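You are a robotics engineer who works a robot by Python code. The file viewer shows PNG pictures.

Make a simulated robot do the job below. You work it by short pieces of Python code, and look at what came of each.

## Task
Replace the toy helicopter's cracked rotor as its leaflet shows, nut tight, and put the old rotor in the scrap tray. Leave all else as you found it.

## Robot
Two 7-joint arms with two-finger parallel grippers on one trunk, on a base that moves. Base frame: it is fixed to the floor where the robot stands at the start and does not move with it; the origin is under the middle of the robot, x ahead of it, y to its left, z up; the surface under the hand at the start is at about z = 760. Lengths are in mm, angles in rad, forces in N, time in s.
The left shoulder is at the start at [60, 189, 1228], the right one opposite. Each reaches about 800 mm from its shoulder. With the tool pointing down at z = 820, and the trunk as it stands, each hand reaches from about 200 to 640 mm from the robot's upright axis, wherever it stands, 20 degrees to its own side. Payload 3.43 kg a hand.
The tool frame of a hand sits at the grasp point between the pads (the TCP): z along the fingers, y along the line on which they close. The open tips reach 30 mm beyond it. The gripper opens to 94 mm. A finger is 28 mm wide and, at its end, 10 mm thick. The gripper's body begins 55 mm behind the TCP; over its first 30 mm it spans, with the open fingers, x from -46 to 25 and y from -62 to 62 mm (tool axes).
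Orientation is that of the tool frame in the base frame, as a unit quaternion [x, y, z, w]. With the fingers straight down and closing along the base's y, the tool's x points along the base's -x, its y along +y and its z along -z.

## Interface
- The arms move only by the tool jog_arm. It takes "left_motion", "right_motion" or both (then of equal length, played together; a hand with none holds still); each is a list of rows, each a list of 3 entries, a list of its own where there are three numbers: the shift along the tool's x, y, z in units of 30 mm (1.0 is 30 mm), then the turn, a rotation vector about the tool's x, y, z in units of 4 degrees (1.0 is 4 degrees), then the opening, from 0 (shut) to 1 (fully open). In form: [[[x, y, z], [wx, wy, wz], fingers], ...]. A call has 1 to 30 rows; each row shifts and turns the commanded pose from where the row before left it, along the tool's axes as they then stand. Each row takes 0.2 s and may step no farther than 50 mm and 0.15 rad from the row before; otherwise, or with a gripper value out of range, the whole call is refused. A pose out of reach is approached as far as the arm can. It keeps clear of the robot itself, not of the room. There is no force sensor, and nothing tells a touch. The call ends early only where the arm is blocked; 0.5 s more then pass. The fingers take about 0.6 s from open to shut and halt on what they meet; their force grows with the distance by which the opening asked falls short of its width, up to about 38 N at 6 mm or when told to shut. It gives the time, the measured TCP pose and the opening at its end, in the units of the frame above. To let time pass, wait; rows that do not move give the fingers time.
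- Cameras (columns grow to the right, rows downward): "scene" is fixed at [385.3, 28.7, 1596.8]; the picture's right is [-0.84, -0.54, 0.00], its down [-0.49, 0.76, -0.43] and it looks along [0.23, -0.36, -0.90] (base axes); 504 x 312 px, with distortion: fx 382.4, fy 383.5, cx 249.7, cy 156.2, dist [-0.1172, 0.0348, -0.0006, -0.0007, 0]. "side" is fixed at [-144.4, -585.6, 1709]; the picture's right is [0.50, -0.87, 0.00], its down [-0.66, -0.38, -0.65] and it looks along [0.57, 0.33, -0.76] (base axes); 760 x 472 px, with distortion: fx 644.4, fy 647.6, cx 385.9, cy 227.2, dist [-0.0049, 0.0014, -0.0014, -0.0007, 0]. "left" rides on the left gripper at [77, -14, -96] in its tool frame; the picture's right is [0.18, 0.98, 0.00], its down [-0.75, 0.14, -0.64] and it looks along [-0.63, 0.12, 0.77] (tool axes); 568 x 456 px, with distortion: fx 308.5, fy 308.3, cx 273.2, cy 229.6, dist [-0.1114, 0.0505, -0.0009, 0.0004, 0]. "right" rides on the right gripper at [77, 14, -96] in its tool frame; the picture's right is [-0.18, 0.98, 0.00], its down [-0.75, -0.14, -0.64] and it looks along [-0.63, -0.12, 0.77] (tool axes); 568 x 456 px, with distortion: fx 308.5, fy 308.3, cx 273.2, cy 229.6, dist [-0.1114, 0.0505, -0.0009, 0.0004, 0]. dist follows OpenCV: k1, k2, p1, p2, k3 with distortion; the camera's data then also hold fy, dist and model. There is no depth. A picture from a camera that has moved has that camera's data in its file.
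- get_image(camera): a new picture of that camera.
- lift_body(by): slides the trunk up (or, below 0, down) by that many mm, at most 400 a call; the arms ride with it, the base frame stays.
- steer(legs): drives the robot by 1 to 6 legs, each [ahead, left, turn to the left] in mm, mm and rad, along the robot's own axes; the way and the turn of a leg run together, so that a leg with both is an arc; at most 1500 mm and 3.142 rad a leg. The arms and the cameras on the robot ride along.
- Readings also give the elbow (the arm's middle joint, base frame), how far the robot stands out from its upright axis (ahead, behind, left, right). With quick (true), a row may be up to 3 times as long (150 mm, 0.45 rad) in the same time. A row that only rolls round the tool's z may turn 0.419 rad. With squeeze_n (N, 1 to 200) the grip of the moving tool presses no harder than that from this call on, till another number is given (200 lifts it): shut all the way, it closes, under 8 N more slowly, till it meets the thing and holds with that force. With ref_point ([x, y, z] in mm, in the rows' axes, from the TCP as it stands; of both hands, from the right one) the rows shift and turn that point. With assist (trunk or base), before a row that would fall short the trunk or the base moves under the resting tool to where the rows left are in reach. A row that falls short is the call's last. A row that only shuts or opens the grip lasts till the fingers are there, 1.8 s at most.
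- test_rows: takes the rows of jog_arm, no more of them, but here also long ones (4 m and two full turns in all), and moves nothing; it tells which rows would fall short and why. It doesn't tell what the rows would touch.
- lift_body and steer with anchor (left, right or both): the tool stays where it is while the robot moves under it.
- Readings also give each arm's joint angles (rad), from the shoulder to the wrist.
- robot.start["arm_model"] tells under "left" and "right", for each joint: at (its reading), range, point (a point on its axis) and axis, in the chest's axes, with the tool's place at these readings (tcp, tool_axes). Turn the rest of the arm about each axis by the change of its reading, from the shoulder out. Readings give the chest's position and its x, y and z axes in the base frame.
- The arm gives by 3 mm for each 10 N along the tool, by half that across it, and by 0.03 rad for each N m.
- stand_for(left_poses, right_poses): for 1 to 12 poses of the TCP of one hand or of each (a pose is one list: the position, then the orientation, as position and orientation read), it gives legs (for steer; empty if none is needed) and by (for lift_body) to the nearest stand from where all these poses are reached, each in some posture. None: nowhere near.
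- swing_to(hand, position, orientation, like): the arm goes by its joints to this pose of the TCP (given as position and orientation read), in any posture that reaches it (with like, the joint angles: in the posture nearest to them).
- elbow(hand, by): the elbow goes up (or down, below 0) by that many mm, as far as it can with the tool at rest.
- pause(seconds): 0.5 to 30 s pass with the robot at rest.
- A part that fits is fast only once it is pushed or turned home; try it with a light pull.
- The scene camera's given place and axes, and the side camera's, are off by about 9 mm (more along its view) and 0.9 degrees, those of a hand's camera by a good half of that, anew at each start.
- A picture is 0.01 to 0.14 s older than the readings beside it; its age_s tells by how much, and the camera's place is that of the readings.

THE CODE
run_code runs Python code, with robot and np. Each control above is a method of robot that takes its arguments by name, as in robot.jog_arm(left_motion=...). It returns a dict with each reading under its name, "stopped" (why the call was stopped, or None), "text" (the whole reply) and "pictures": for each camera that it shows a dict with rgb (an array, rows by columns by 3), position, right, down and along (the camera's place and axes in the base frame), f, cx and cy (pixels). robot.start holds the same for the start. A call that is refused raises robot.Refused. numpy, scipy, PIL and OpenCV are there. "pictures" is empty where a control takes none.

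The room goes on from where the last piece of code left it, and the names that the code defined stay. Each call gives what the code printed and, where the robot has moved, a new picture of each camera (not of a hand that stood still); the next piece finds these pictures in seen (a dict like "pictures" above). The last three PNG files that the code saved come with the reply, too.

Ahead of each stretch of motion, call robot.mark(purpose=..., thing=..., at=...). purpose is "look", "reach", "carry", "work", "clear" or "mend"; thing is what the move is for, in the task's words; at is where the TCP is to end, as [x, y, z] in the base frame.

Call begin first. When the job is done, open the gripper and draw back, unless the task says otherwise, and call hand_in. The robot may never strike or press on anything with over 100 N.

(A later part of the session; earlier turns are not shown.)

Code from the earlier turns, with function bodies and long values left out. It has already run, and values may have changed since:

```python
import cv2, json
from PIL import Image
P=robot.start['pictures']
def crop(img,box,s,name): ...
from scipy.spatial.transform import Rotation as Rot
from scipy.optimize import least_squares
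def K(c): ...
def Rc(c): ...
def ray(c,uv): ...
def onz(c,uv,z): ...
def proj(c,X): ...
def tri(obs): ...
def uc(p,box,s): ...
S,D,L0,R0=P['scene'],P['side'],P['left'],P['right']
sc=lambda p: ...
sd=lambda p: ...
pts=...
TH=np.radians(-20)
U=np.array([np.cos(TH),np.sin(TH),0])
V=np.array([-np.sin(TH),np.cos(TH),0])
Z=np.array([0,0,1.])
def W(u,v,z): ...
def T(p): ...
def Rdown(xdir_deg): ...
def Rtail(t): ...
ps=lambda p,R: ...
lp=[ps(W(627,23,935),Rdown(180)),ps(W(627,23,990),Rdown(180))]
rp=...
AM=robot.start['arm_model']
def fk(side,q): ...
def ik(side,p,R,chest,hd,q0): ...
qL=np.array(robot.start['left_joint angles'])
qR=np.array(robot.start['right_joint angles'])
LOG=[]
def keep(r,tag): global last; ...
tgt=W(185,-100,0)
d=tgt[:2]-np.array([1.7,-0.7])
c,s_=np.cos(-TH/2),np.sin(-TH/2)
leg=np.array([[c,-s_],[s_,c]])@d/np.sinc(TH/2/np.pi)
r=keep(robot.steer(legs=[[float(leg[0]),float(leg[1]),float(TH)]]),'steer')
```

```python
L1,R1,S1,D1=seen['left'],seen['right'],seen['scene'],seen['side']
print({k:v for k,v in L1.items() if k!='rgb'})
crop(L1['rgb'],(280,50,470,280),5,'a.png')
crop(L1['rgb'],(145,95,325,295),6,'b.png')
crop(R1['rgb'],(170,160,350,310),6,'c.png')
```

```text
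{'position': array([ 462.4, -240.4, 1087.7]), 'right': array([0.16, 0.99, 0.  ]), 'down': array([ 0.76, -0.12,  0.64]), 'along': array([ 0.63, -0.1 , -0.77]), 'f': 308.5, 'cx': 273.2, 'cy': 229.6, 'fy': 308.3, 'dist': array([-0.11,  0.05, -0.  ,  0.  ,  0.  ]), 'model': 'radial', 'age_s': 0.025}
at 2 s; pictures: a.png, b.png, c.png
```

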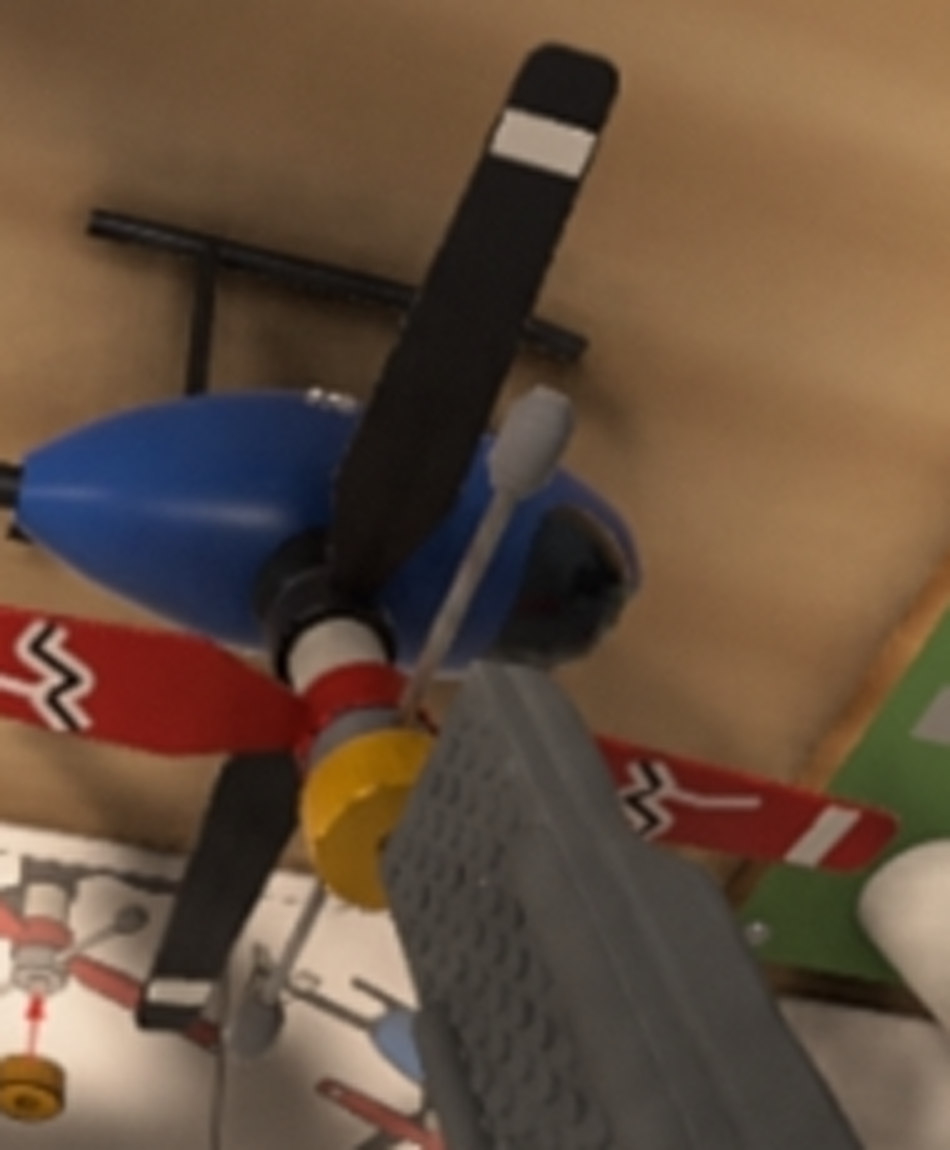

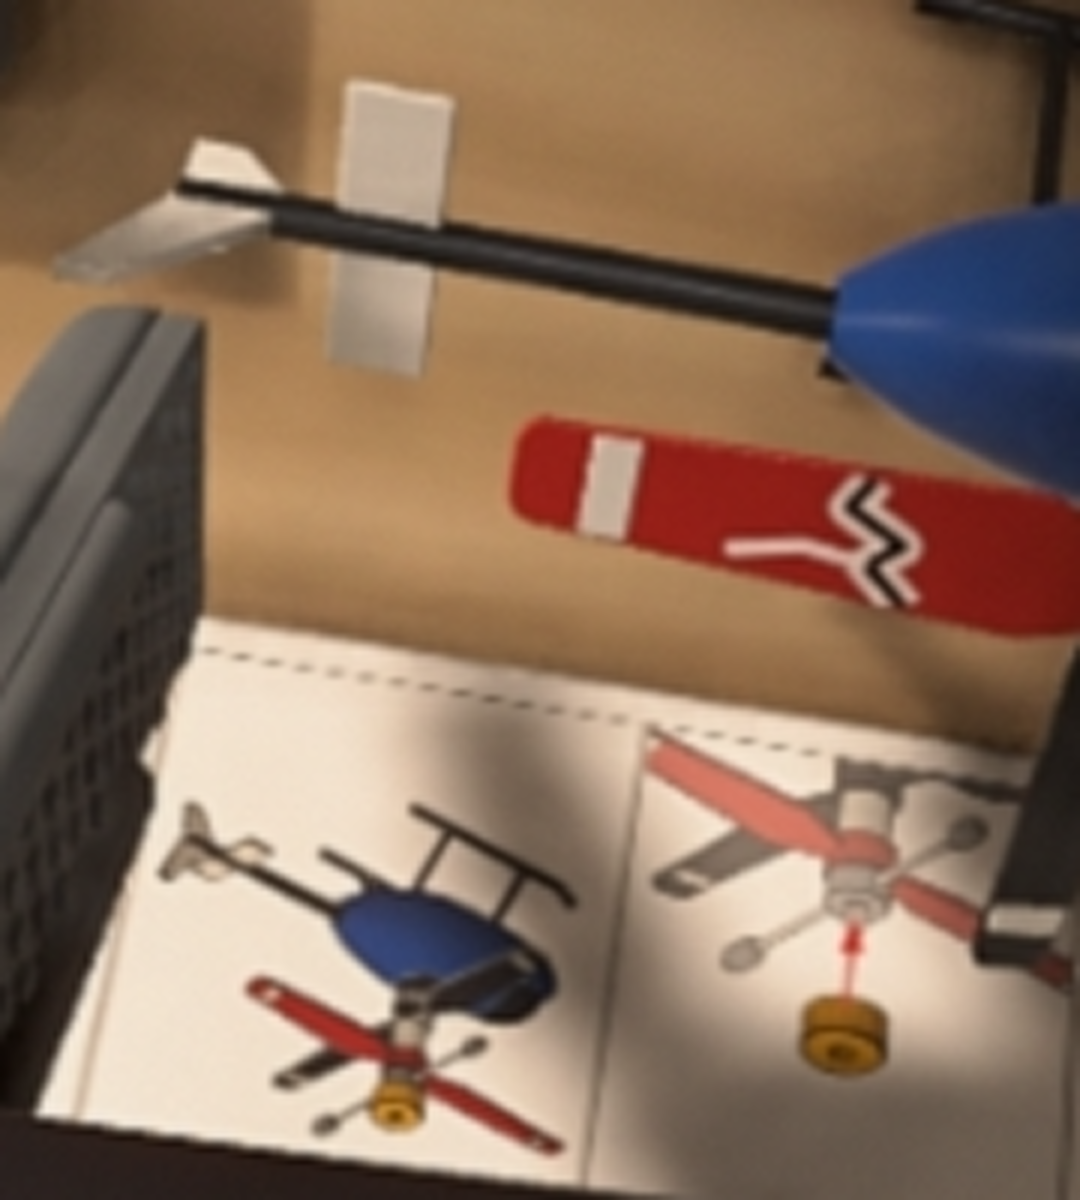

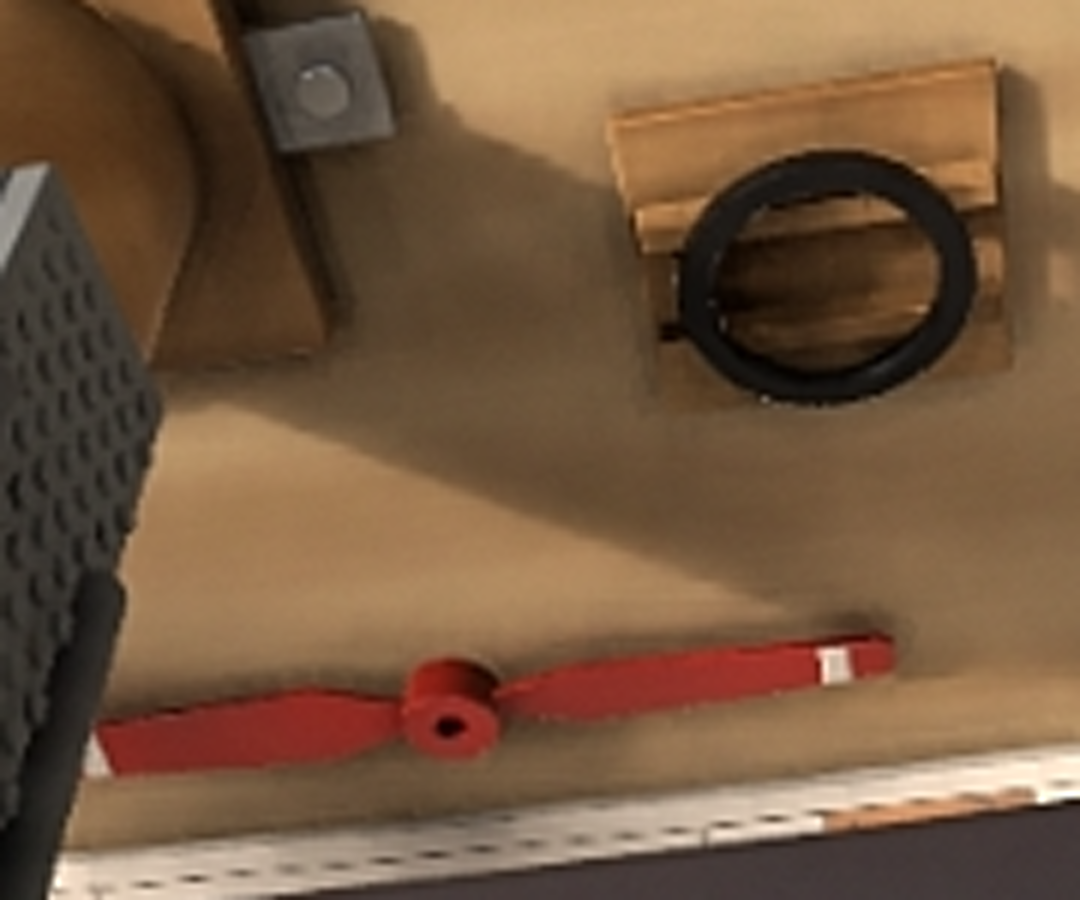

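```python
def pose(side,r=None):
    r=r or last
    return np.array(r[side+'_position'],float),Rot.from_quat(r[side+'_orientation'])
def campose(side,c):
    # tool pose at full precision from a hand camera's data
    pc,Rt=MOUNT[side]
    R=Rc(c).T@Rt   # tool axes in base
    u_,_,vt=np.linalg.svd(R);R=u_@vt
    return np.array(c['position'])-R@pc,Rot.from_matrix(R)
MOUNT={}
for s in('left','right'):
    p,R=pose(s,robot.start);c=P[s]
    print(s,R.inv().apply(c['position']-p),Rc(c)@R.as_matrix())
    p,R=pose(s);c=seen[s]
    print(s,R.inv().apply(c['position']-p),np.round(Rc(c)@R.as_matrix(),4).tolist())
def rows_from(p,R,poses,ops):
    rows=[]
    for (p2,R2),o in zip(poses,ops):
        rows.append([(R.inv().apply(p2-p)/30).tolist(),(np.degrees((R.inv()*R2).as_rotvec())/4).tolist(),float(o)])
        p,R=p2,R2
    return rows
def ease(n,e=0.5):
    t=np.arange(1,n+1)/n
    return (1-e)*t+e*(3*t**2-2*t**3)
def seg(p,R,p2,R2,n,e=0.5):
    rv=(R.inv()*R2).as_rotvec()
    return [(p+(p2-p)*s,R*Rot.from_rotvec(rv*s)) for s in ease(n,e)]
CMD={s:pose(s) for s in('left','right')}
pl,Rl=CMD['left'];pr,Rr=CMD['right']
a=seg(pl,Rl,W(627,23,988),Rdown(95),5)
try: print(robot.test_rows(left_motion=rows_from(pl,Rl,a,[.6]*5))['text'])
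except Exception as e: print('ref',e)
b=seg(pr,Rr,W(624,-150,900),Rtail(20),14)
try: print(robot.test_rows(right_motion=rows_from(pr,Rr,b,[.6]*14))['text'])
except Exception as e: print('ref',e)
```

```text
left [ 76.49 -14.69 -95.92] [[ 0.18  0.98 -0.  ]
 [-0.75  0.14 -0.64]
 [-0.63  0.12  0.77]]
left [ 76.6  -13.88 -95.69] [[0.1873, 0.9823, -0.0], [-0.7531, 0.1436, -0.642], [-0.6307, 0.1203, 0.7667]]
right [ 76.39  14.2  -95.75] [[-0.18  0.98 -0.  ]
 [-0.75 -0.14 -0.64]
 [-0.63 -0.12  0.77]]
right [ 76.87  14.6  -96.35] [[-0.186, 0.9826, -0.002], [-0.7525, -0.1437, -0.6427], [-0.6318, -0.118, 0.766]]
every row is in reach
every row is in reach
at 2 s; pictures: scene, side
```

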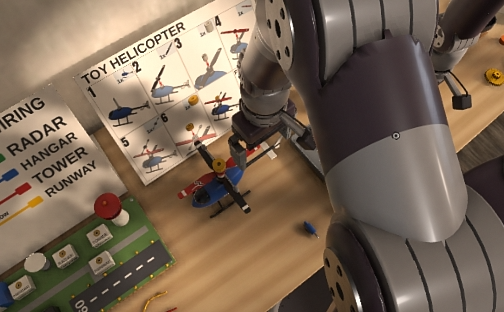

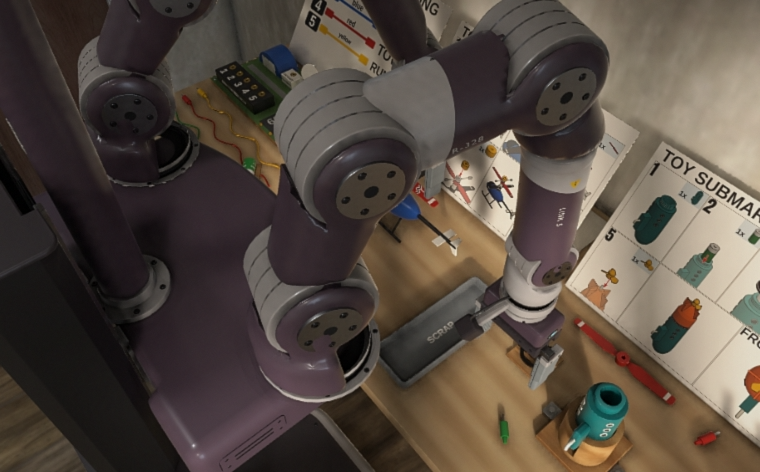

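```python
OPEN={'left':1.0,'right':1.0}
def go(tag,left=None,right=None,lo=None,ro=None,**kw):
    args={}
    n=max(len(left or []),len(right or []))
    new={}
    for s,ps_,o in(('left',left,lo),('right',right,ro)):
        if ps_ is None: continue
        ps_=list(ps_)+[ps_[-1]]*(n-len(ps_))
        if o is None:o=OPEN[s]
        ops=[o]*n if np.isscalar(o) else list(o)+[o[-1]]*(n-len(o))
        args[s+'_motion']=rows_from(*CMD[s],ps_,ops);new[s]=(ps_[-1],ops[-1])
    r=robot.jog_arm(**args,**kw)
    for s,(p_,o) in new.items(): CMD[s]=p_;OPEN[s]=o
    keep(r,tag)
    for s in new:
        p,R=pose(s);print('   err',s,T(p-CMD[s][0]),T((R*CMD[s][1].inv()).as_rotvec()*1000),'mrad')
    if r['stopped']: print(r['text'])
    return r
robot.mark(purpose='reach',thing="helicopter's nut (left hand) and tail (right hand)",at=W(627,23,935).tolist())
r=go('in1',left=seg(*CMD['left'],W(627,23,988),Rdown(95),8),right=seg(*CMD['right'],W(605,-225,930),Rdown(270),8),lo=np.linspace(.95,.7,8),ro=np.linspace(.95,.7,8))
print(r['pictures'].keys())
```

```text
Traceback (most recent call last):
  File "code11", line 21, in <module>
    r=go('in1',left=seg(*CMD['left'],W(627,23,988),Rdown(95),8),right=seg(*CMD['right'],W(605,-225,930),Rdown(270),8),lo=np.linspace(.95,.7,8),ro=np.linspace(.95,.7,8))
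  File "code11", line 13, in go
    r=robot.jog_arm(**args,**kw)
Refused: row 2 steps farther than a row can; nothing moved
at 2 s; pictures: scene, side
```

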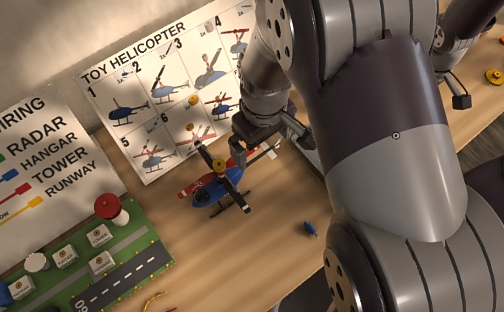

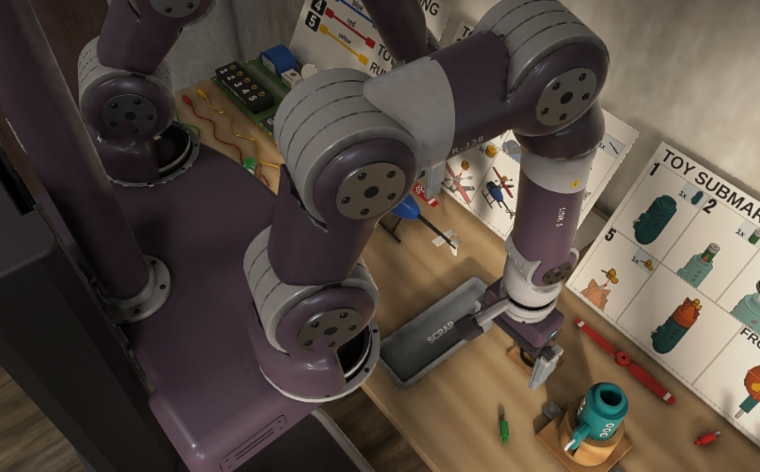

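```python
n=13
r=go('in1',left=seg(*CMD['left'],W(627,23,988),Rdown(95),n,.4),right=seg(*CMD['right'],W(605,-225,930),Rdown(270),n,.4),lo=np.linspace(.95,.7,n),ro=np.linspace(.95,.7,n))
print(r['pictures'].keys())
```

```text
in1 t 6.1 stopped None
  left [624.92  25.05 988.6 ] w 65.5 q [-0.162, 0.574, 0.393, 1.719, 0.005, 0.454, -1.33]
  right [ 602.84 -223.92  932.  ] w 65.8 q [-0.18, 0.536, 0.719, 1.548, -0.007, 0.337, -1.381]
   err left [-2.08  2.05  0.6 ] [-1.69  1.07 -2.  ] mrad
   err right [-2.16  1.08  2.  ] [-1.15 -1.64  0.87] mrad
dict_keys([])
at 6 s; pictures: scene, right, left, side
```

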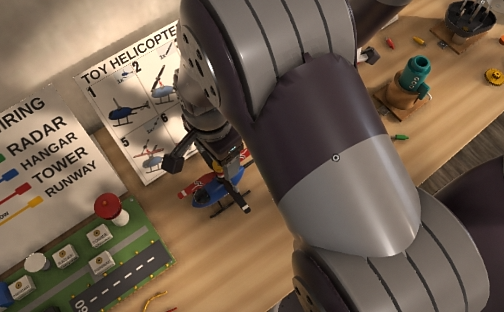

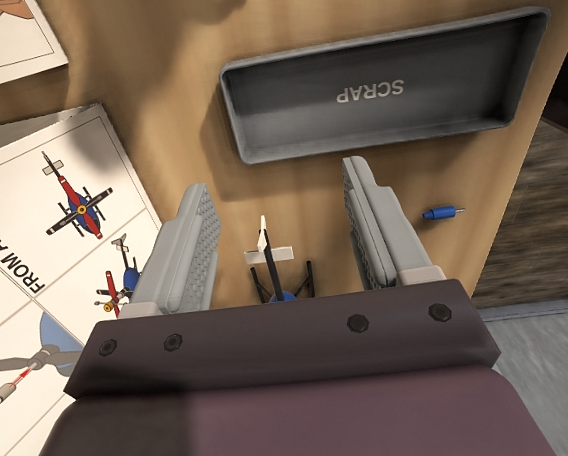

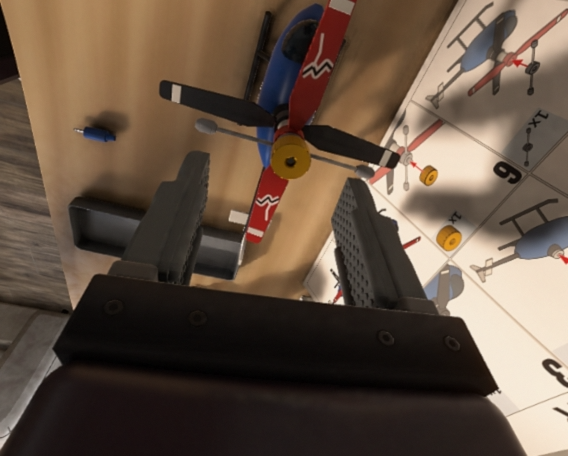

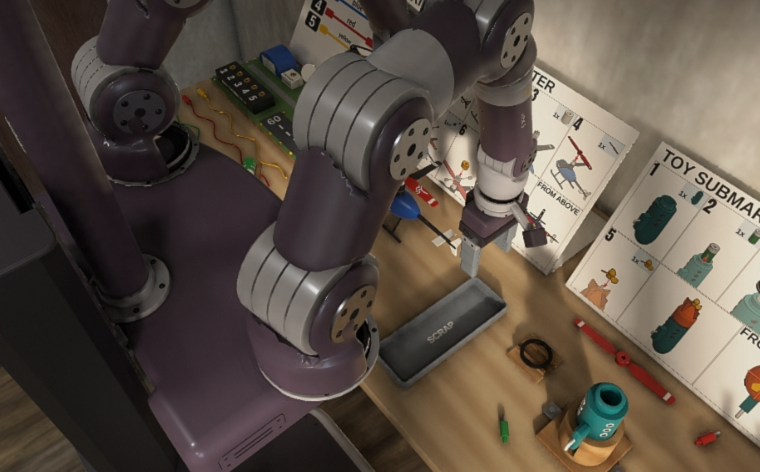

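```python
L2,R2=seen['left'],seen['right']
print(last['text'])
crop(L2['rgb'],(150,60,410,250),4.5,'a.png')
crop(L2['rgb'],(255,105,325,190),12,'b.png')
crop(R2['rgb'],(30,140,330,320),4,'c.png')
```

```text
t: 6.1
left_position: [595.8, -190.2, 988.6]
left_orientation: [0.794, 0.608, -0.001, 0.0]
left_width: 65.5
left_joint angles: [-0.162, 0.574, 0.393, 1.719, 0.005, 0.454, -1.33]
left_elbow: [464.5, -116.2, 1422.4]
right_position: [489.9, -416.6, 932.0]
right_orientation: [-0.574, 0.819, -0.001, 0.0]
right_width: 65.8
right_joint angles: [-0.18, 0.536, 0.719, 1.548, -0.007, 0.337, -1.381]
right_elbow: [368.5, -396.5, 1381.3]
left joints allow a turn about the tool's z of: [1.571, -4.189]
right joints allow a turn about the tool's z of: [4.363, -1.571]
trunk travel left (down, up): [-800.0, 190.0]
robot x, y, heading: [136.6, -155.1, -0.345]
stands out: [494.0, 264.0, 265.0, 265.0]
chest position: [137.8, -157.8, 1227.6]
chest axes: [[0.941, -0.3385, -0.0018], [0.3385, 0.941, -0.0001], [0.0017, -0.0006, 1.0]]
at 6 s; pictures: a.png, b.png, c.png
```

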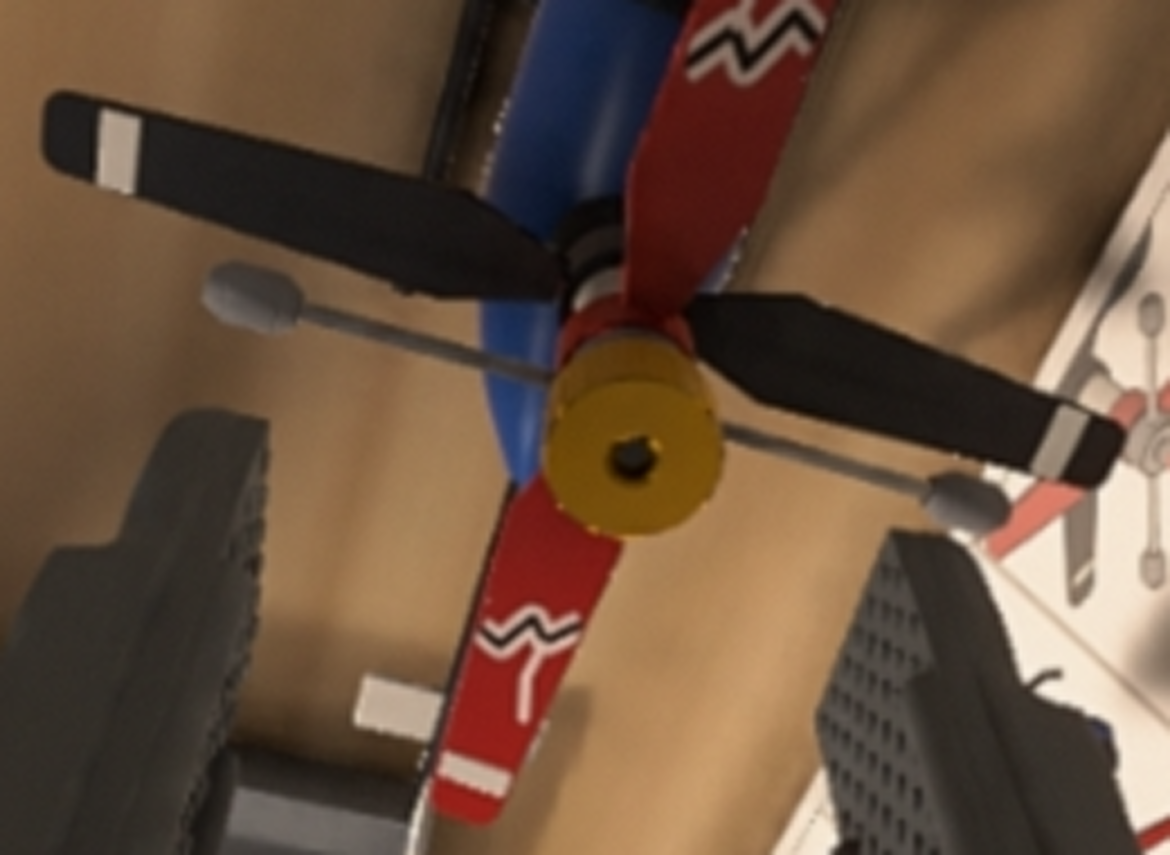

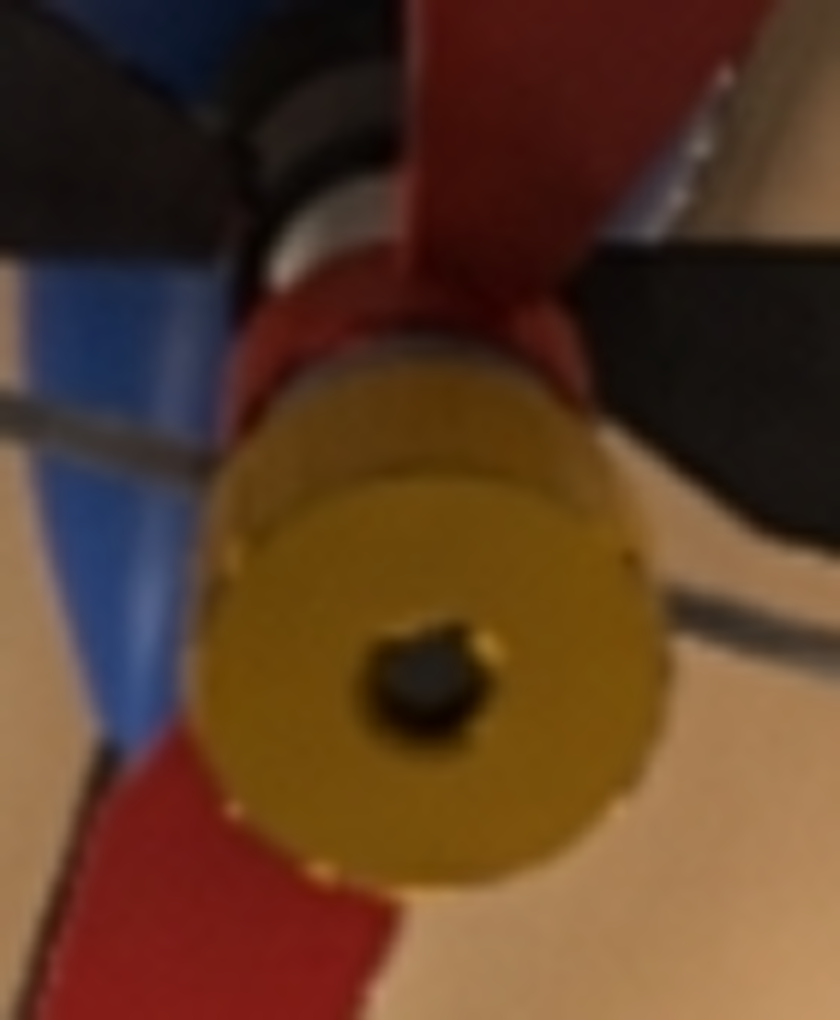

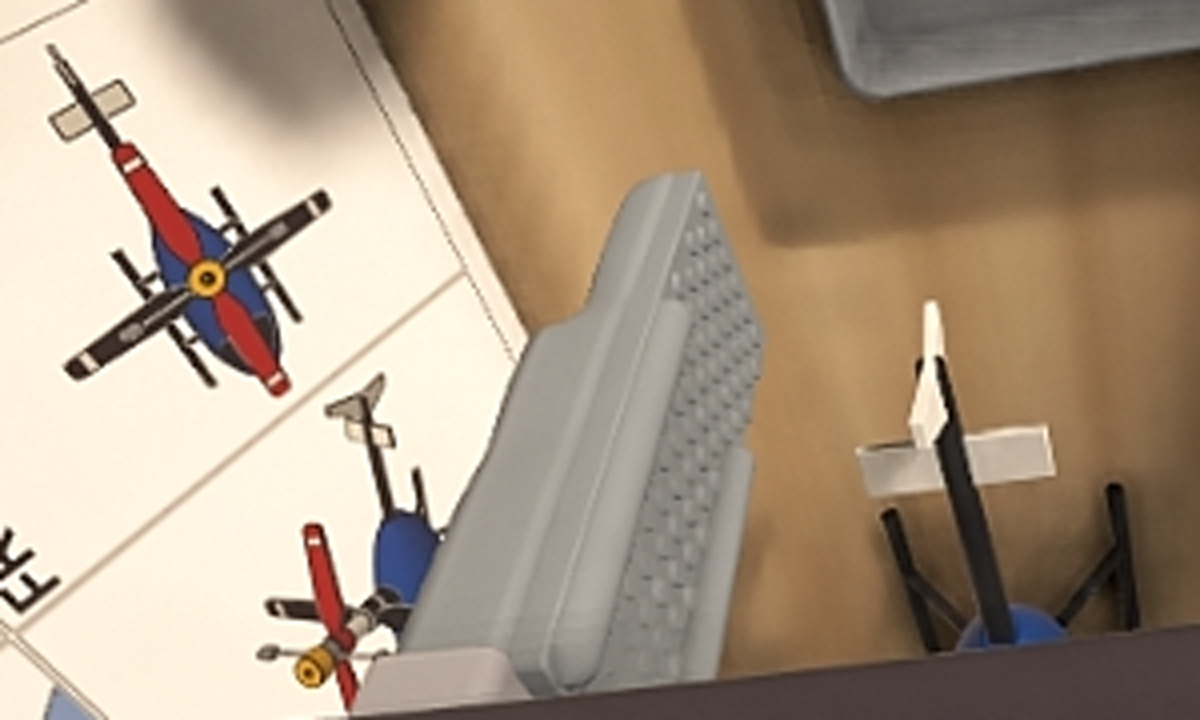

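```python
PIC={'S':('scene',S),'D':('side',D),'L0':('left',L0),'R0':('right',R0),'L1':('left',L1),'R1':('right',R1),'L2':('left',L2),'R2':('right',R2)}
OBS=[]
def add(pic,box,s,d,sig=0.6):
    for k,p in d.items(): OBS.append((pic,k,np.array(uc(p[:2],box,s)),p[2] if len(p)>2 else sig))
add('L1',(280,50),5,dict(bn=(542,143),bf=(180,990),fn=(530,442),rn=(823,836),skrn=(90,223),skfn=(584,348),nut=(385,848,1.5),crn=(760,802)))
add('L1',(145,95),6,dict(rt=(611,487),snr=(347,80),snf=(455,97),sfr=(327,358),sff=(420,377),boom=(177,186,1.2),crt=(725,547),fintop=(55,270,1.5)))
add('L2',(150,60),4.5,dict(bn=(118,150),bf=(1061,441),fn=(253,297),ff=(967,503),rt=(474,774),crt=(524,722),snr=(355,724),snf=(366,675)))
add('L2',(255,105),12,dict(nut=(431,682)))
add('R2',(30,140),4,dict(sfr=(857,448),sff=(869,496),snr=(1047,426),snf=(1055,474),skrn=(1114,485),skrf=(888,511),boom=(930,358,1.2)))
add('S',(165,115),8,dict(bn=(645,740),bf=(272,245),rt=(718,258),rn=(152,625),nut=(432,392),skrn=(682,607),skfn=(364,820),snr=(897,325),snf=(858,358),boom=(918,228),crt=(655,275),fintop=(948,152,1),ff=(310,265,1)),.5)
add('D',(340,120),7,dict(rt=(640,570),rn=(218,192),bf=(668,310),nut=(426,290),skrn=(422,855),snf=(645,850),snr=(685,885),sff=(778,762),sfr=(818,800),boom=(808,897),crt=(615,517),crn=(243,232),fintop=(852,843,1)),.5)
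add('L0',(0,140),5,dict(bn=(168,267),skrn=(170,117),bf=(113,745),fn=(25,500,1.5),ff=(14,812,1.5)),.8)
add('R0',(0,0),1,dict(skrn=(336,273.5)),1)
add('R0',(0,200),5,dict(hub=(206,491),bolt=(70,75),ring=(435,283,1.2)))
add('R1',(170,160),6,dict(hub=(450,725),bolt=(323,91),ring=(828,277,1.2),nsA=(835,665)))
add('S',(280,0),5,dict(hub=(331,335),ring=(345,555),nsA=(211,420),nsB=(442,264),bolt=(518,553,1)),.5)
add('D',(470,270),4,dict(hub=(613,350),ring=(264,335),nsA=(444,215),nsB=(790,506),bolt=(325,563,1)),.5)
def corr(c,x):
    R=Rc(c);c2=dict(c);c2['position']=np.array(c['position'])+R.T@x[:3]
    R2_=Rot.from_rotvec(x[3:6]).as_matrix()@R
    c2['right'],c2['down'],c2['along']=R2_;return c2
TOOLOBS=[] # (kind, nominal cam in tool frame, point in tool frame, uv, sigma)
NOM={}
for s,sg in(('left',-1),('right',1)):
    Ms=[];ps_=[]
    for r_,c in((robot.start,P[s]),(last,seen[s])):
        p,R=pose(s,r_);Ms.append(Rc(c)@R.as_matrix());ps_.append(R.inv().apply(c['position']-p))
    print(s,np.array(ps_),np.round(Ms,4).tolist())
    pos=np.array([76.7,14.2*sg,-96.]);al=np.array([-0.63,-0.117*sg,0.7677]);al/=np.linalg.norm(al)
    rt=np.array([-0.1826*sg,0.9832,0]);rt-=al*(rt@al);rt/=np.linalg.norm(rt)
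    c=dict(P[s]);c.pop('rgb');c.update(position=pos,right=rt,down=np.cross(al,rt),along=al);NOM[s]=c
KINDS=['left','right','scene','side']
EXTRA=[]
def BA(verbose=True):
    global CAL,PT,CAM
    names=sorted({o[1] for o in OBS});pics=list(PIC)
    X0={}
    for n_ in names:
        ob=[(PIC[o[0]][1],o[2]) for o in OBS if o[1]==n_]
        X0[n_]=tri(ob)[0] if len(ob)>1 else onz(*ob[0],765)
    x0=np.r_[np.zeros(24),np.zeros(6*len(pics)),np.concatenate([X0[n_] for n_ in names])]
    def unpack(x):
        cal={k:x[6*i:6*i+6] for i,k in enumerate(KINDS)}
        cams={p:corr(PIC[p][1],cal[PIC[p][0]]+x[24+6*i:30+6*i]) for i,p in enumerate(pics)}
        pt={n_:x[24+6*len(pics)+3*i:][:3] for i,n_ in enumerate(names)}
        return cal,cams,pt
    byp={p:[o for o in OBS if o[0]==p] for p in pics}
    def f(x):
        cal,cams,pt=unpack(x);res=[]
        for p in pics:
            if byp[p]: res.append(((proj(cams[p],[pt[o[1]] for o in byp[p]])-np.array([o[2] for o in byp[p]]))/np.array([o[3] for o in byp[p]])[:,None]).ravel())
        for k,X,uv,sg in TOOLOBS: res.append((proj(corr(NOM[k],cal[k]),X)[0]-uv)/sg)
        for k in KINDS: res.append(cal[k]/(np.array([3,3,4,.006,.006,.006]) if k in('left','right') else np.array([6,6,10,.011,.011,.011])))
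        res.append((x[24:24+6*len(pics)].reshape(-1,6)/np.array([.35,.35,.35,.0015,.0015,.0015])).ravel())
        res.append(np.concatenate([(pt[n_]-X0[n_])/100 for n_ in names]))
        for e in EXTRA: res.append(np.atleast_1d(e(pt)))
        return np.concatenate(res)
    s=least_squares(f,x0,x_scale='jac',loss='soft_l1',f_scale=2,max_nfev=30)
    CAL,CAM,PT=unpack(s.x)
    cov=np.linalg.inv(s.jac.T@s.jac);sd_=np.sqrt(np.diag(cov))
    if verbose:
        for i,k in enumerate(KINDS): print(k,CAL[k][:3],CAL[k][3:]*1000,'+-',sd_[6*i:6*i+3])
        for i,n_ in enumerate(names): print(n_,T(PT[n_]),sd_[24+6*len(pics)+3*i:][:3])
        for o in OBS:
            e=proj(CAM[o[0]],PT[o[1]])[0]-o[2]
            if np.linalg.norm(e)>2*o[3]: print('  big',o[0],o[1],e)
BA()
for s,c,box,sc_,uvs,w in(('left',L2,(150,60),4.5,[(268,422),(890,533),(815,718)],65.5),('right',R2,(30,140),4,[(701,172),(765,345)],65.8)):
    for nm,cc in(('nom',NOM[s]),('cal',corr(NOM[s],CAL[s]))):
        print(s,nm,[onz(cc,uc(p,box,sc_),30) for p in uvs])
```

```text
left [[ 76.49 -14.69 -95.92]
 [ 77.53 -15.09 -96.5 ]] [[[0.1825, 0.9832, -0.0025], [-0.7535, 0.1383, -0.6427], [-0.6315, 0.1191, 0.7661]], [[0.1844, 0.9828, 0.0], [-0.753, 0.1414, -0.6426], [-0.6316, 0.1185, 0.7662]]]
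right [[ 76.39  14.2  -95.75]
 [ 75.56  13.09 -95.73]] [[[-0.183, 0.9831, -0.0003], [-0.7534, -0.1404, -0.6424], [-0.6315, -0.1173, 0.7664]], [[-0.1852, 0.9828, -0.0003], [-0.7532, -0.1421, -0.6423], [-0.6313, -0.1188, 0.7665]]]
left [ 0.22 -3.04 -5.5 ] [6.13 2.98 5.89] +- [0.94 2.07 2.44]
right [-0.9  -4.46 -5.52] [-3.34  3.03 -6.23] +- [1.43 2.36 2.86]
scene [ 1.47 -0.58  0.64] [  4.67   2.13 -10.91] +- [4.04 3.77 4.38]
side [ 3.68 -2.73  3.83] [ 4.31 -8.52  4.63] +- [4.97 5.07 4.47]
bf [723.04  17.43 853.31] [0.88 0.79 3.27]
bn [549.04  22.85 853.44] [0.61 0.58 3.12]
bolt [ 559.09 -435.13  761.54] [1.62 1.6  3.99]
boom [ 630.77 -137.55  820.44] [0.95 0.81 3.34]
crn [644.02 104.26 867.24] [13.91  8.74 16.62]
crt [638.37 -50.85 884.55] [0.64 0.62 3.12]
ff [693.38  18.44 892.83] [1.04 1.61 3.92]
fintop [ 631.96 -147.18  851.17] [1.49 1.34 3.98]
fn [579.05  21.34 893.44] [0.6  0.58 3.09]
hub [ 717.73 -452.14  766.27] [1.98 1.83 4.11]
nsA [ 718.84 -364.74  761.66] [2.03 1.43 4.09]
nsB [ 715.77 -539.54  764.73] [2.45 2.35 4.78]
nut [636.36  20.   911.25] [0.63 0.76 3.14]
ring [ 610.11 -355.41  769.34] [1.56 1.28 3.84]
rn [638.64 106.76 883.48] [1.37 1.07 3.49]
rt [632.62 -66.79 883.51] [0.64 0.63 3.14]
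sff [655.65 -99.15 820.72] [0.87 0.71 3.27]
sfr [ 655.14 -114.34  819.81] [0.87 0.71 3.26]
skfn [601.14  83.13 764.97] [1.44 1.18 4.44]
skrf [670.26 -32.29 761.36] [43.4  58.72 68.42]
skrn [599.1  -27.26 759.08] [0.77 0.68 3.32]
snf [609.83 -97.83 820.06] [0.62 0.63 3.19]
snr [ 609.86 -113.41  820.22] [0.62 0.64 3.18]
left nom [array([ 11.55, -31.1 ,  30.  ]), array([10.74, 33.55, 30.  ]), array([-14.31,  33.08,  30.  ])]
left cal [array([ 14.91, -32.77,  30.  ]), array([14.42, 33.21, 30.  ]), array([-11.26,  32.87,  30.  ])]
right nom [array([  7.83, -31.62,  30.  ]), array([-19.13, -31.72,  30.  ])]
right cal [array([ 14.94, -31.81,  30.  ]), array([-12.19, -32.06,  30.  ])]
at 6 s; pictures: none, as the robot has not moved
```

```python
def mosaic(items,name,cols=2,gam=0.7):
    ims=[]
    for img,(x0,y0,x1,y1),s in items:
        c=cv2.resize(img[y0:y1,x0:x1],None,fx=s,fy=s,interpolation=cv2.INTER_CUBIC)
        ims.append((255*(c/255.)**gam).astype(np.uint8))
    rows=[np.hstack(ims[i:i+cols]) for i in range(0,len(ims),cols)]
    Image.fromarray(np.vstack(rows)).save(name)
mosaic([(L0['rgb'],(140,140,200,220),8),(L0['rgb'],(345,170,405,250),8)],'a.png')
mosaic([(L2['rgb'],(170,140,230,220),8),(L2['rgb'],(320,170,380,250),8)],'b.png')
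mosaic([(R1['rgb'],(150,175,210,245),8),(R1['rgb'],(355,140,415,210),8),(R2['rgb'],(175,175,235,245),8),(R2['rgb'],(325,145,385,215),8)],'c.png',gam=1)
```

```text
at 6 s; pictures: a.png, b.png, c.png
```

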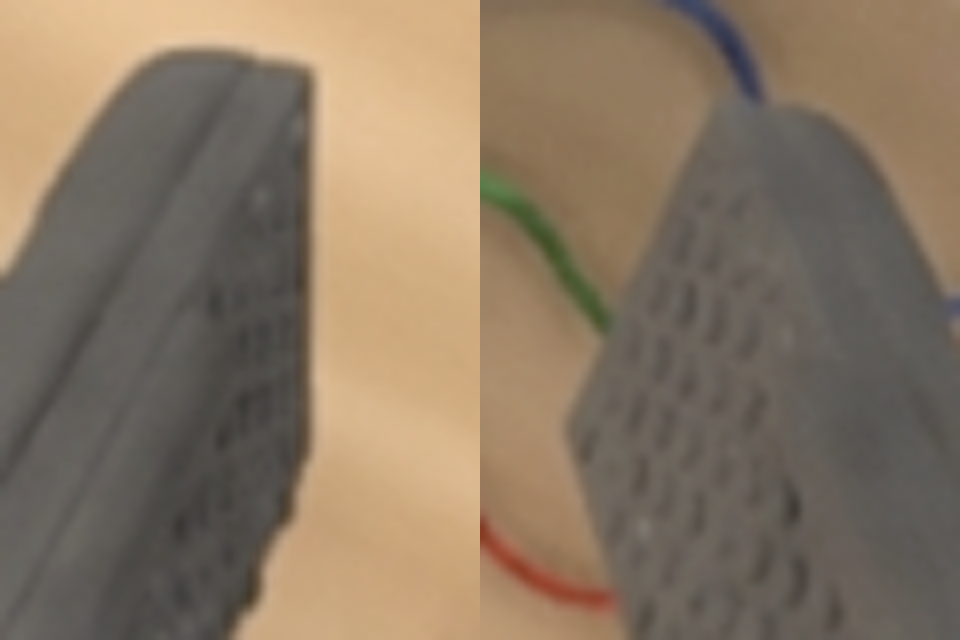

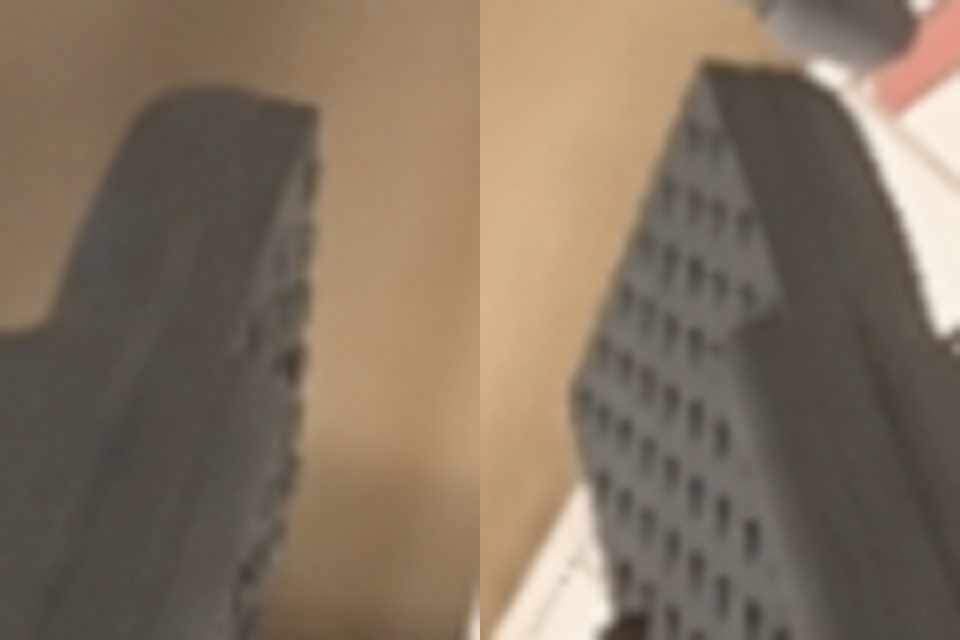

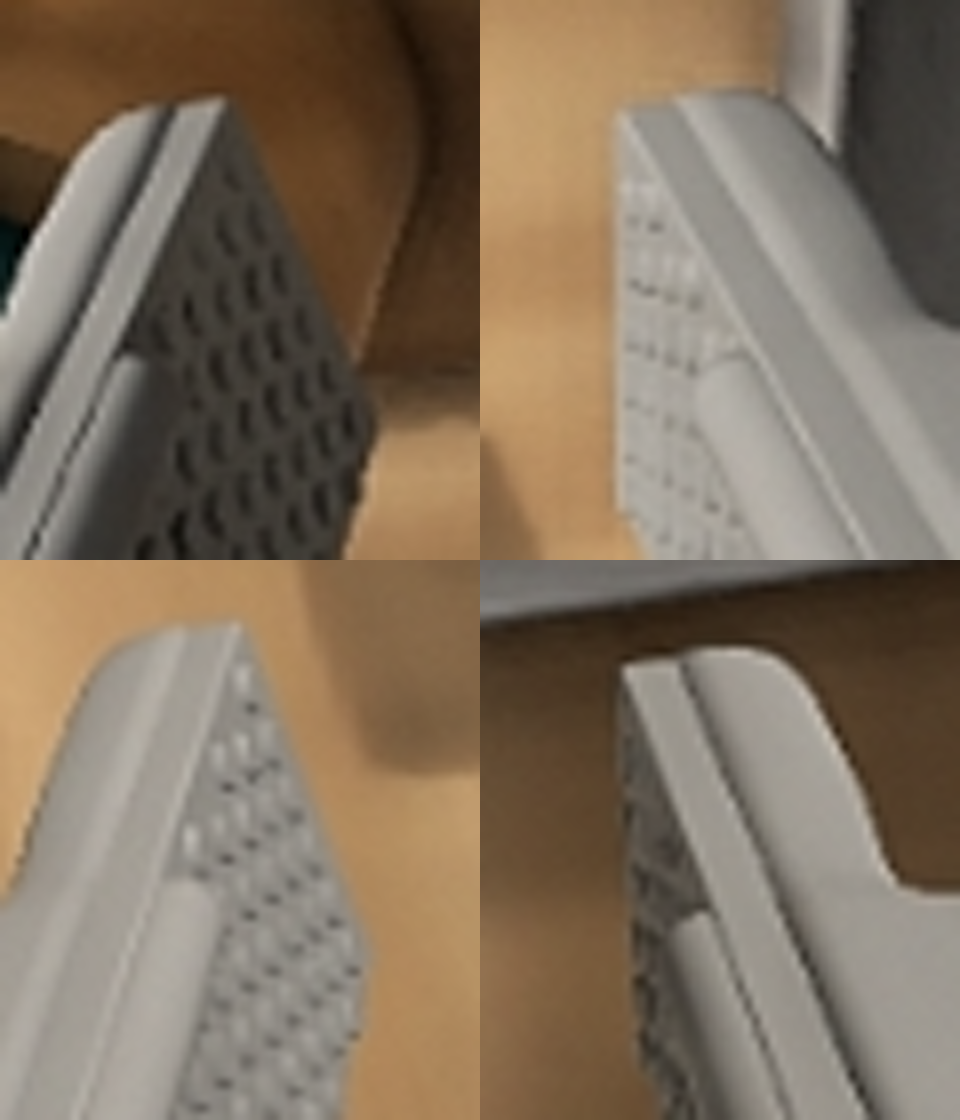

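```python
TOOLOBS.clear()
def addt(side,box,off,w,lst,s=8):
    for (sx,sy,p,sg) in lst:
        TOOLOBS.append((side,np.array([14*sx,sy*w/2,30.]),np.array(uc((p[0]-off[0],p[1]-off[1]),box,s)),sg))
addt('left',(140,140),(0,0),94,[(1,-1,(314,66),.6),(-1,-1,(312,455),1.2)])
addt('left',(345,170),(480,0),94,[(1,1,(720,95),.7),(-1,1,(565,428),.7)])
addt('left',(170,140),(0,0),65.6,[(1,-1,(320,106),.6)])
addt('left',(320,170),(480,0),65.6,[(1,1,(702,60),.6),(-1,1,(568,402),.7)])
addt('right',(150,175),(0,0),94,[(1,-1,(228,95),.6),(-1,-1,(379,425),.7)])
addt('right',(355,140),(480,0),94,[(1,1,(616,108),.6),(-1,1,(617,512),.8)])
addt('right',(175,175),(0,560),65.8,[(1,-1,(245,622),.6),(-1,-1,(373,968),.7)])
addt('right',(325,145),(480,560),65.8,[(1,1,(620,664),.6),(-1,1,(640,1062),1.2)])
BA()
for k,X,uv,sg in TOOLOBS: print(k,X,onz(corr(NOM[k],CAL[k]),uv,30),proj(corr(NOM[k],CAL[k]),X)[0]-uv)
```

```text
left [-0.08 -1.93 -5.72] [7.07 3.9  4.75] +- [0.43 0.49 0.45]
right [-1.57 -2.5  -6.71] [-5.07  1.92 -5.49] +- [0.52 0.59 0.45]
scene [ 1.25 -0.78  1.14] [  3.63   1.72 -11.61] +- [3.85 3.64 3.59]
side [ 3.14 -3.83  4.41] [ 4.28 -9.37  4.55] +- [4.9  5.07 3.48]
bf [722.93  16.81 855.2 ] [0.8  0.67 1.18]
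bn [549.57  22.42 855.07] [0.49 0.49 0.89]
bolt [ 559.31 -435.12  763.64] [1.12 1.36 2.11]
boom [ 630.96 -137.62  822.31] [0.89 0.73 1.44]
crn [644.25 103.36 869.12] [13.8   8.63 16.22]
crt [638.46 -51.15 886.32] [0.55 0.56 0.94]
ff [693.25  17.9  894.66] [0.98 1.54 2.48]
fintop [ 632.16 -147.22  852.8 ] [1.44 1.3  2.67]
fn [579.45  20.86 895.07] [0.46 0.46 0.81]
hub [ 717.67 -451.86  768.22] [1.59 1.55 2.2 ]
nsA [ 718.77 -364.63  763.64] [1.81 1.24 2.39]
nsB [ 715.6  -539.11  766.81] [2.14 2.01 3.22]
nut [636.45  19.53 912.98] [0.51 0.67 1.08]
ring [ 610.2  -355.29  771.38] [1.34 1.11 2.11]
rn [639.04 106.06 885.03] [1.3  0.95 1.59]
rt [632.72 -67.03 885.28] [0.55 0.57 0.97]
sff [655.79 -99.3  822.63] [0.77 0.64 1.19]
sfr [ 655.29 -114.43  821.71] [0.77 0.63 1.17]
skfn [601.64  82.46 766.94] [1.36 1.1  3.02]
skrf [670.59 -31.55 762.23] [43.2  58.65 68.55]
skrn [599.41 -27.57 760.94] [0.72 0.62 1.3 ]
snf [610.06 -97.96 821.99] [0.54 0.56 1.02]
snr [ 610.08 -113.49  822.15] [0.53 0.54 0.98]
left [ 14. -47.  30.] [ 13.96 -47.08  30.  ] [ 0.17 -0.06]
left [-14. -47.  30.] [-13.25 -47.31  30.  ] [0.61 1.3 ]
left [14. 47. 30.] [13.81 47.13 30.  ] [-0.09 -0.37]
left [-14.  47.  30.] [-12.96  46.87  30.  ] [-0.43  1.49]
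left [ 14.  -32.8  30. ] [ 13.9  -32.99  30.  ] [ 0.42 -0.14]
left [14.  32.8 30. ] [13.5 33.1 30. ] [-0.25 -0.99]
left [-14.   32.8  30. ] [-13.35  33.    30.  ] [-0.71  0.87]
right [ 14. -47.  30.] [ 13.97 -46.96  30.  ] [-0.09 -0.04]
right [-14. -47.  30.] [-12.85 -46.65  30.  ] [0.1  1.69]
right [14. 47. 30.] [14.12 46.79 30.  ] [0.45 0.16]
right [-14.  47.  30.] [-14.6   47.01  30.  ] [-0.01 -0.94]
right [ 14.  -32.9  30. ] [ 13.54 -32.95  30.  ] [-0.21 -0.82]
right [-14.  -32.9  30. ] [-13.95 -33.13  30.  ] [0.43 0.01]
right [14.  32.9 30. ] [14.24 33.2  30.  ] [-0.62  0.57]
right [-14.   32.9  30. ] [-14.37  32.99  30.  ] [-0.21 -0.54]
at 6 s; pictures: none, as the robot has not moved
```

```python
def toolcam(side,c):
    n_=NOM[side];R=Rc(c).T@Rc(n_);u_,_,vt=np.linalg.svd(R);R=u_@vt
    return np.array(c['position'])-R@n_['position'],Rot.from_matrix(R)
def meas(side,c=None):
    c=c or seen[side]
    p,R=pose(side);p2,R2=toolcam(side,c)
    return (p+p2)/2,Rot.concatenate([R,R2]).mean()
def sync(side):
    CMD[side]=(meas(side)[0],CMD[side][1])
for s in('left','right'):
    print(T(pose(s)[0]),T(toolcam(s,seen[s])[0]));sync(s)
HD=88.0
B=np.cos(np.radians(HD))*U+np.sin(np.radians(HD))*V
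RT=Rot.from_euler('z',HD-90,degrees=True)*Rtail(20);zt=RT.apply([0,0,1])
NUT=W(636.4,19.5,913)
TAIL=W(631.1,-133,822)-15*zt
n=12
r=go('in2',left=seg(*CMD['left'],NUT+Z*42,Rdown(10),n,.3),right=seg(*CMD['right'],TAIL-50*zt,RT,n,.5),lo=np.linspace(.68,.48,n),ro=np.linspace(.68,.36,n))
```

```text
[624.92  25.05 988.6 ] [624.17  25.61 989.29]
[ 602.84 -223.92  932.  ] [ 604.16 -222.62  931.89]
in2 t 8.9 stopped None
  left [636.64  19.74 955.  ] w 45.6 q [-0.175, 0.682, 0.412, 1.62, -0.005, 0.426, -2.787]
  right [ 630.22 -155.    881.5 ] w 33.9 q [-0.162, 0.668, 0.93, 1.157, 0.853, 0.459, -2.154]
   err left [0.24 0.24 0.  ] [ 0.   -0.    2.27] mrad
   err right [-0.1   0.22 -1.58] [-0.58  3.34 -4.04] mrad
at 9 s; pictures: scene, right, left, side
```

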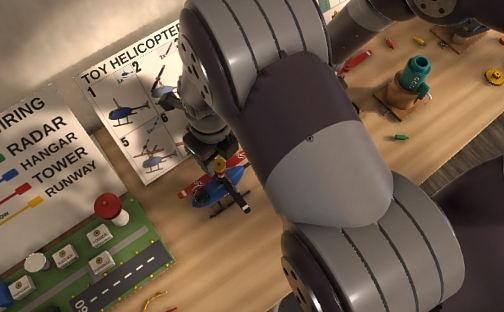

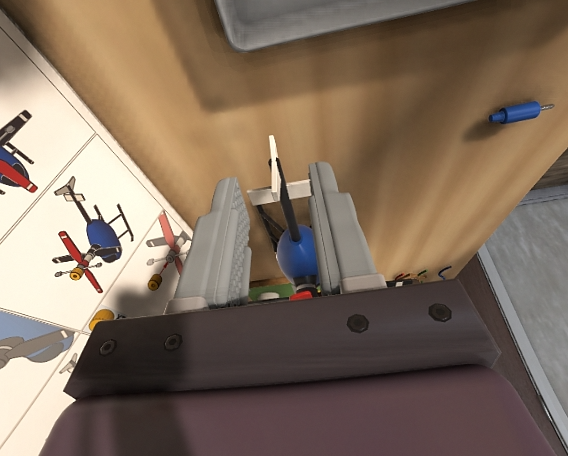

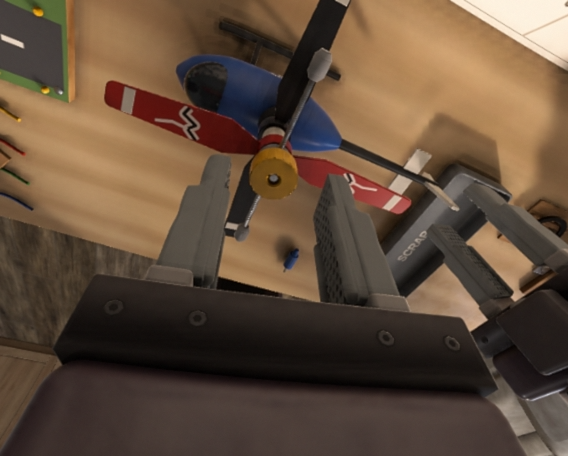

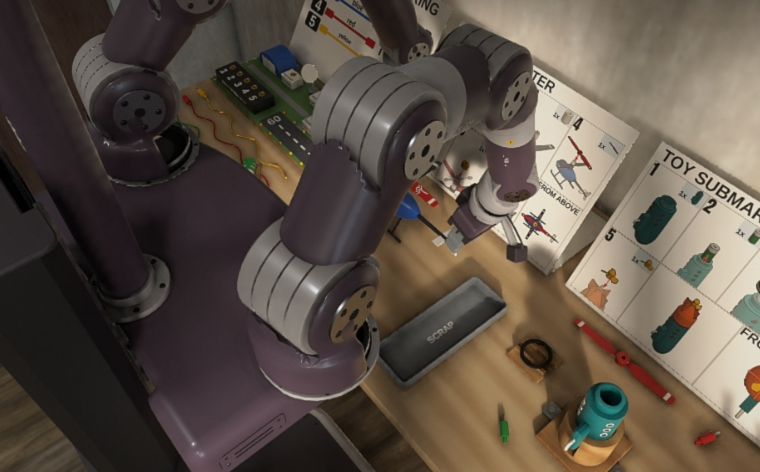

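```python
L3,R3=seen['left'],seen['right']
crop(L3['rgb'],(95,0,465,250),3.2,'a.png')
mosaic([(L3['rgb'],(235,105,315,210),10)],'b.png',1,.8)
crop(R3['rgb'],(215,125,335,265),7,'c.png')
```

```text
at 9 s; pictures: a.png, b.png, c.png
```

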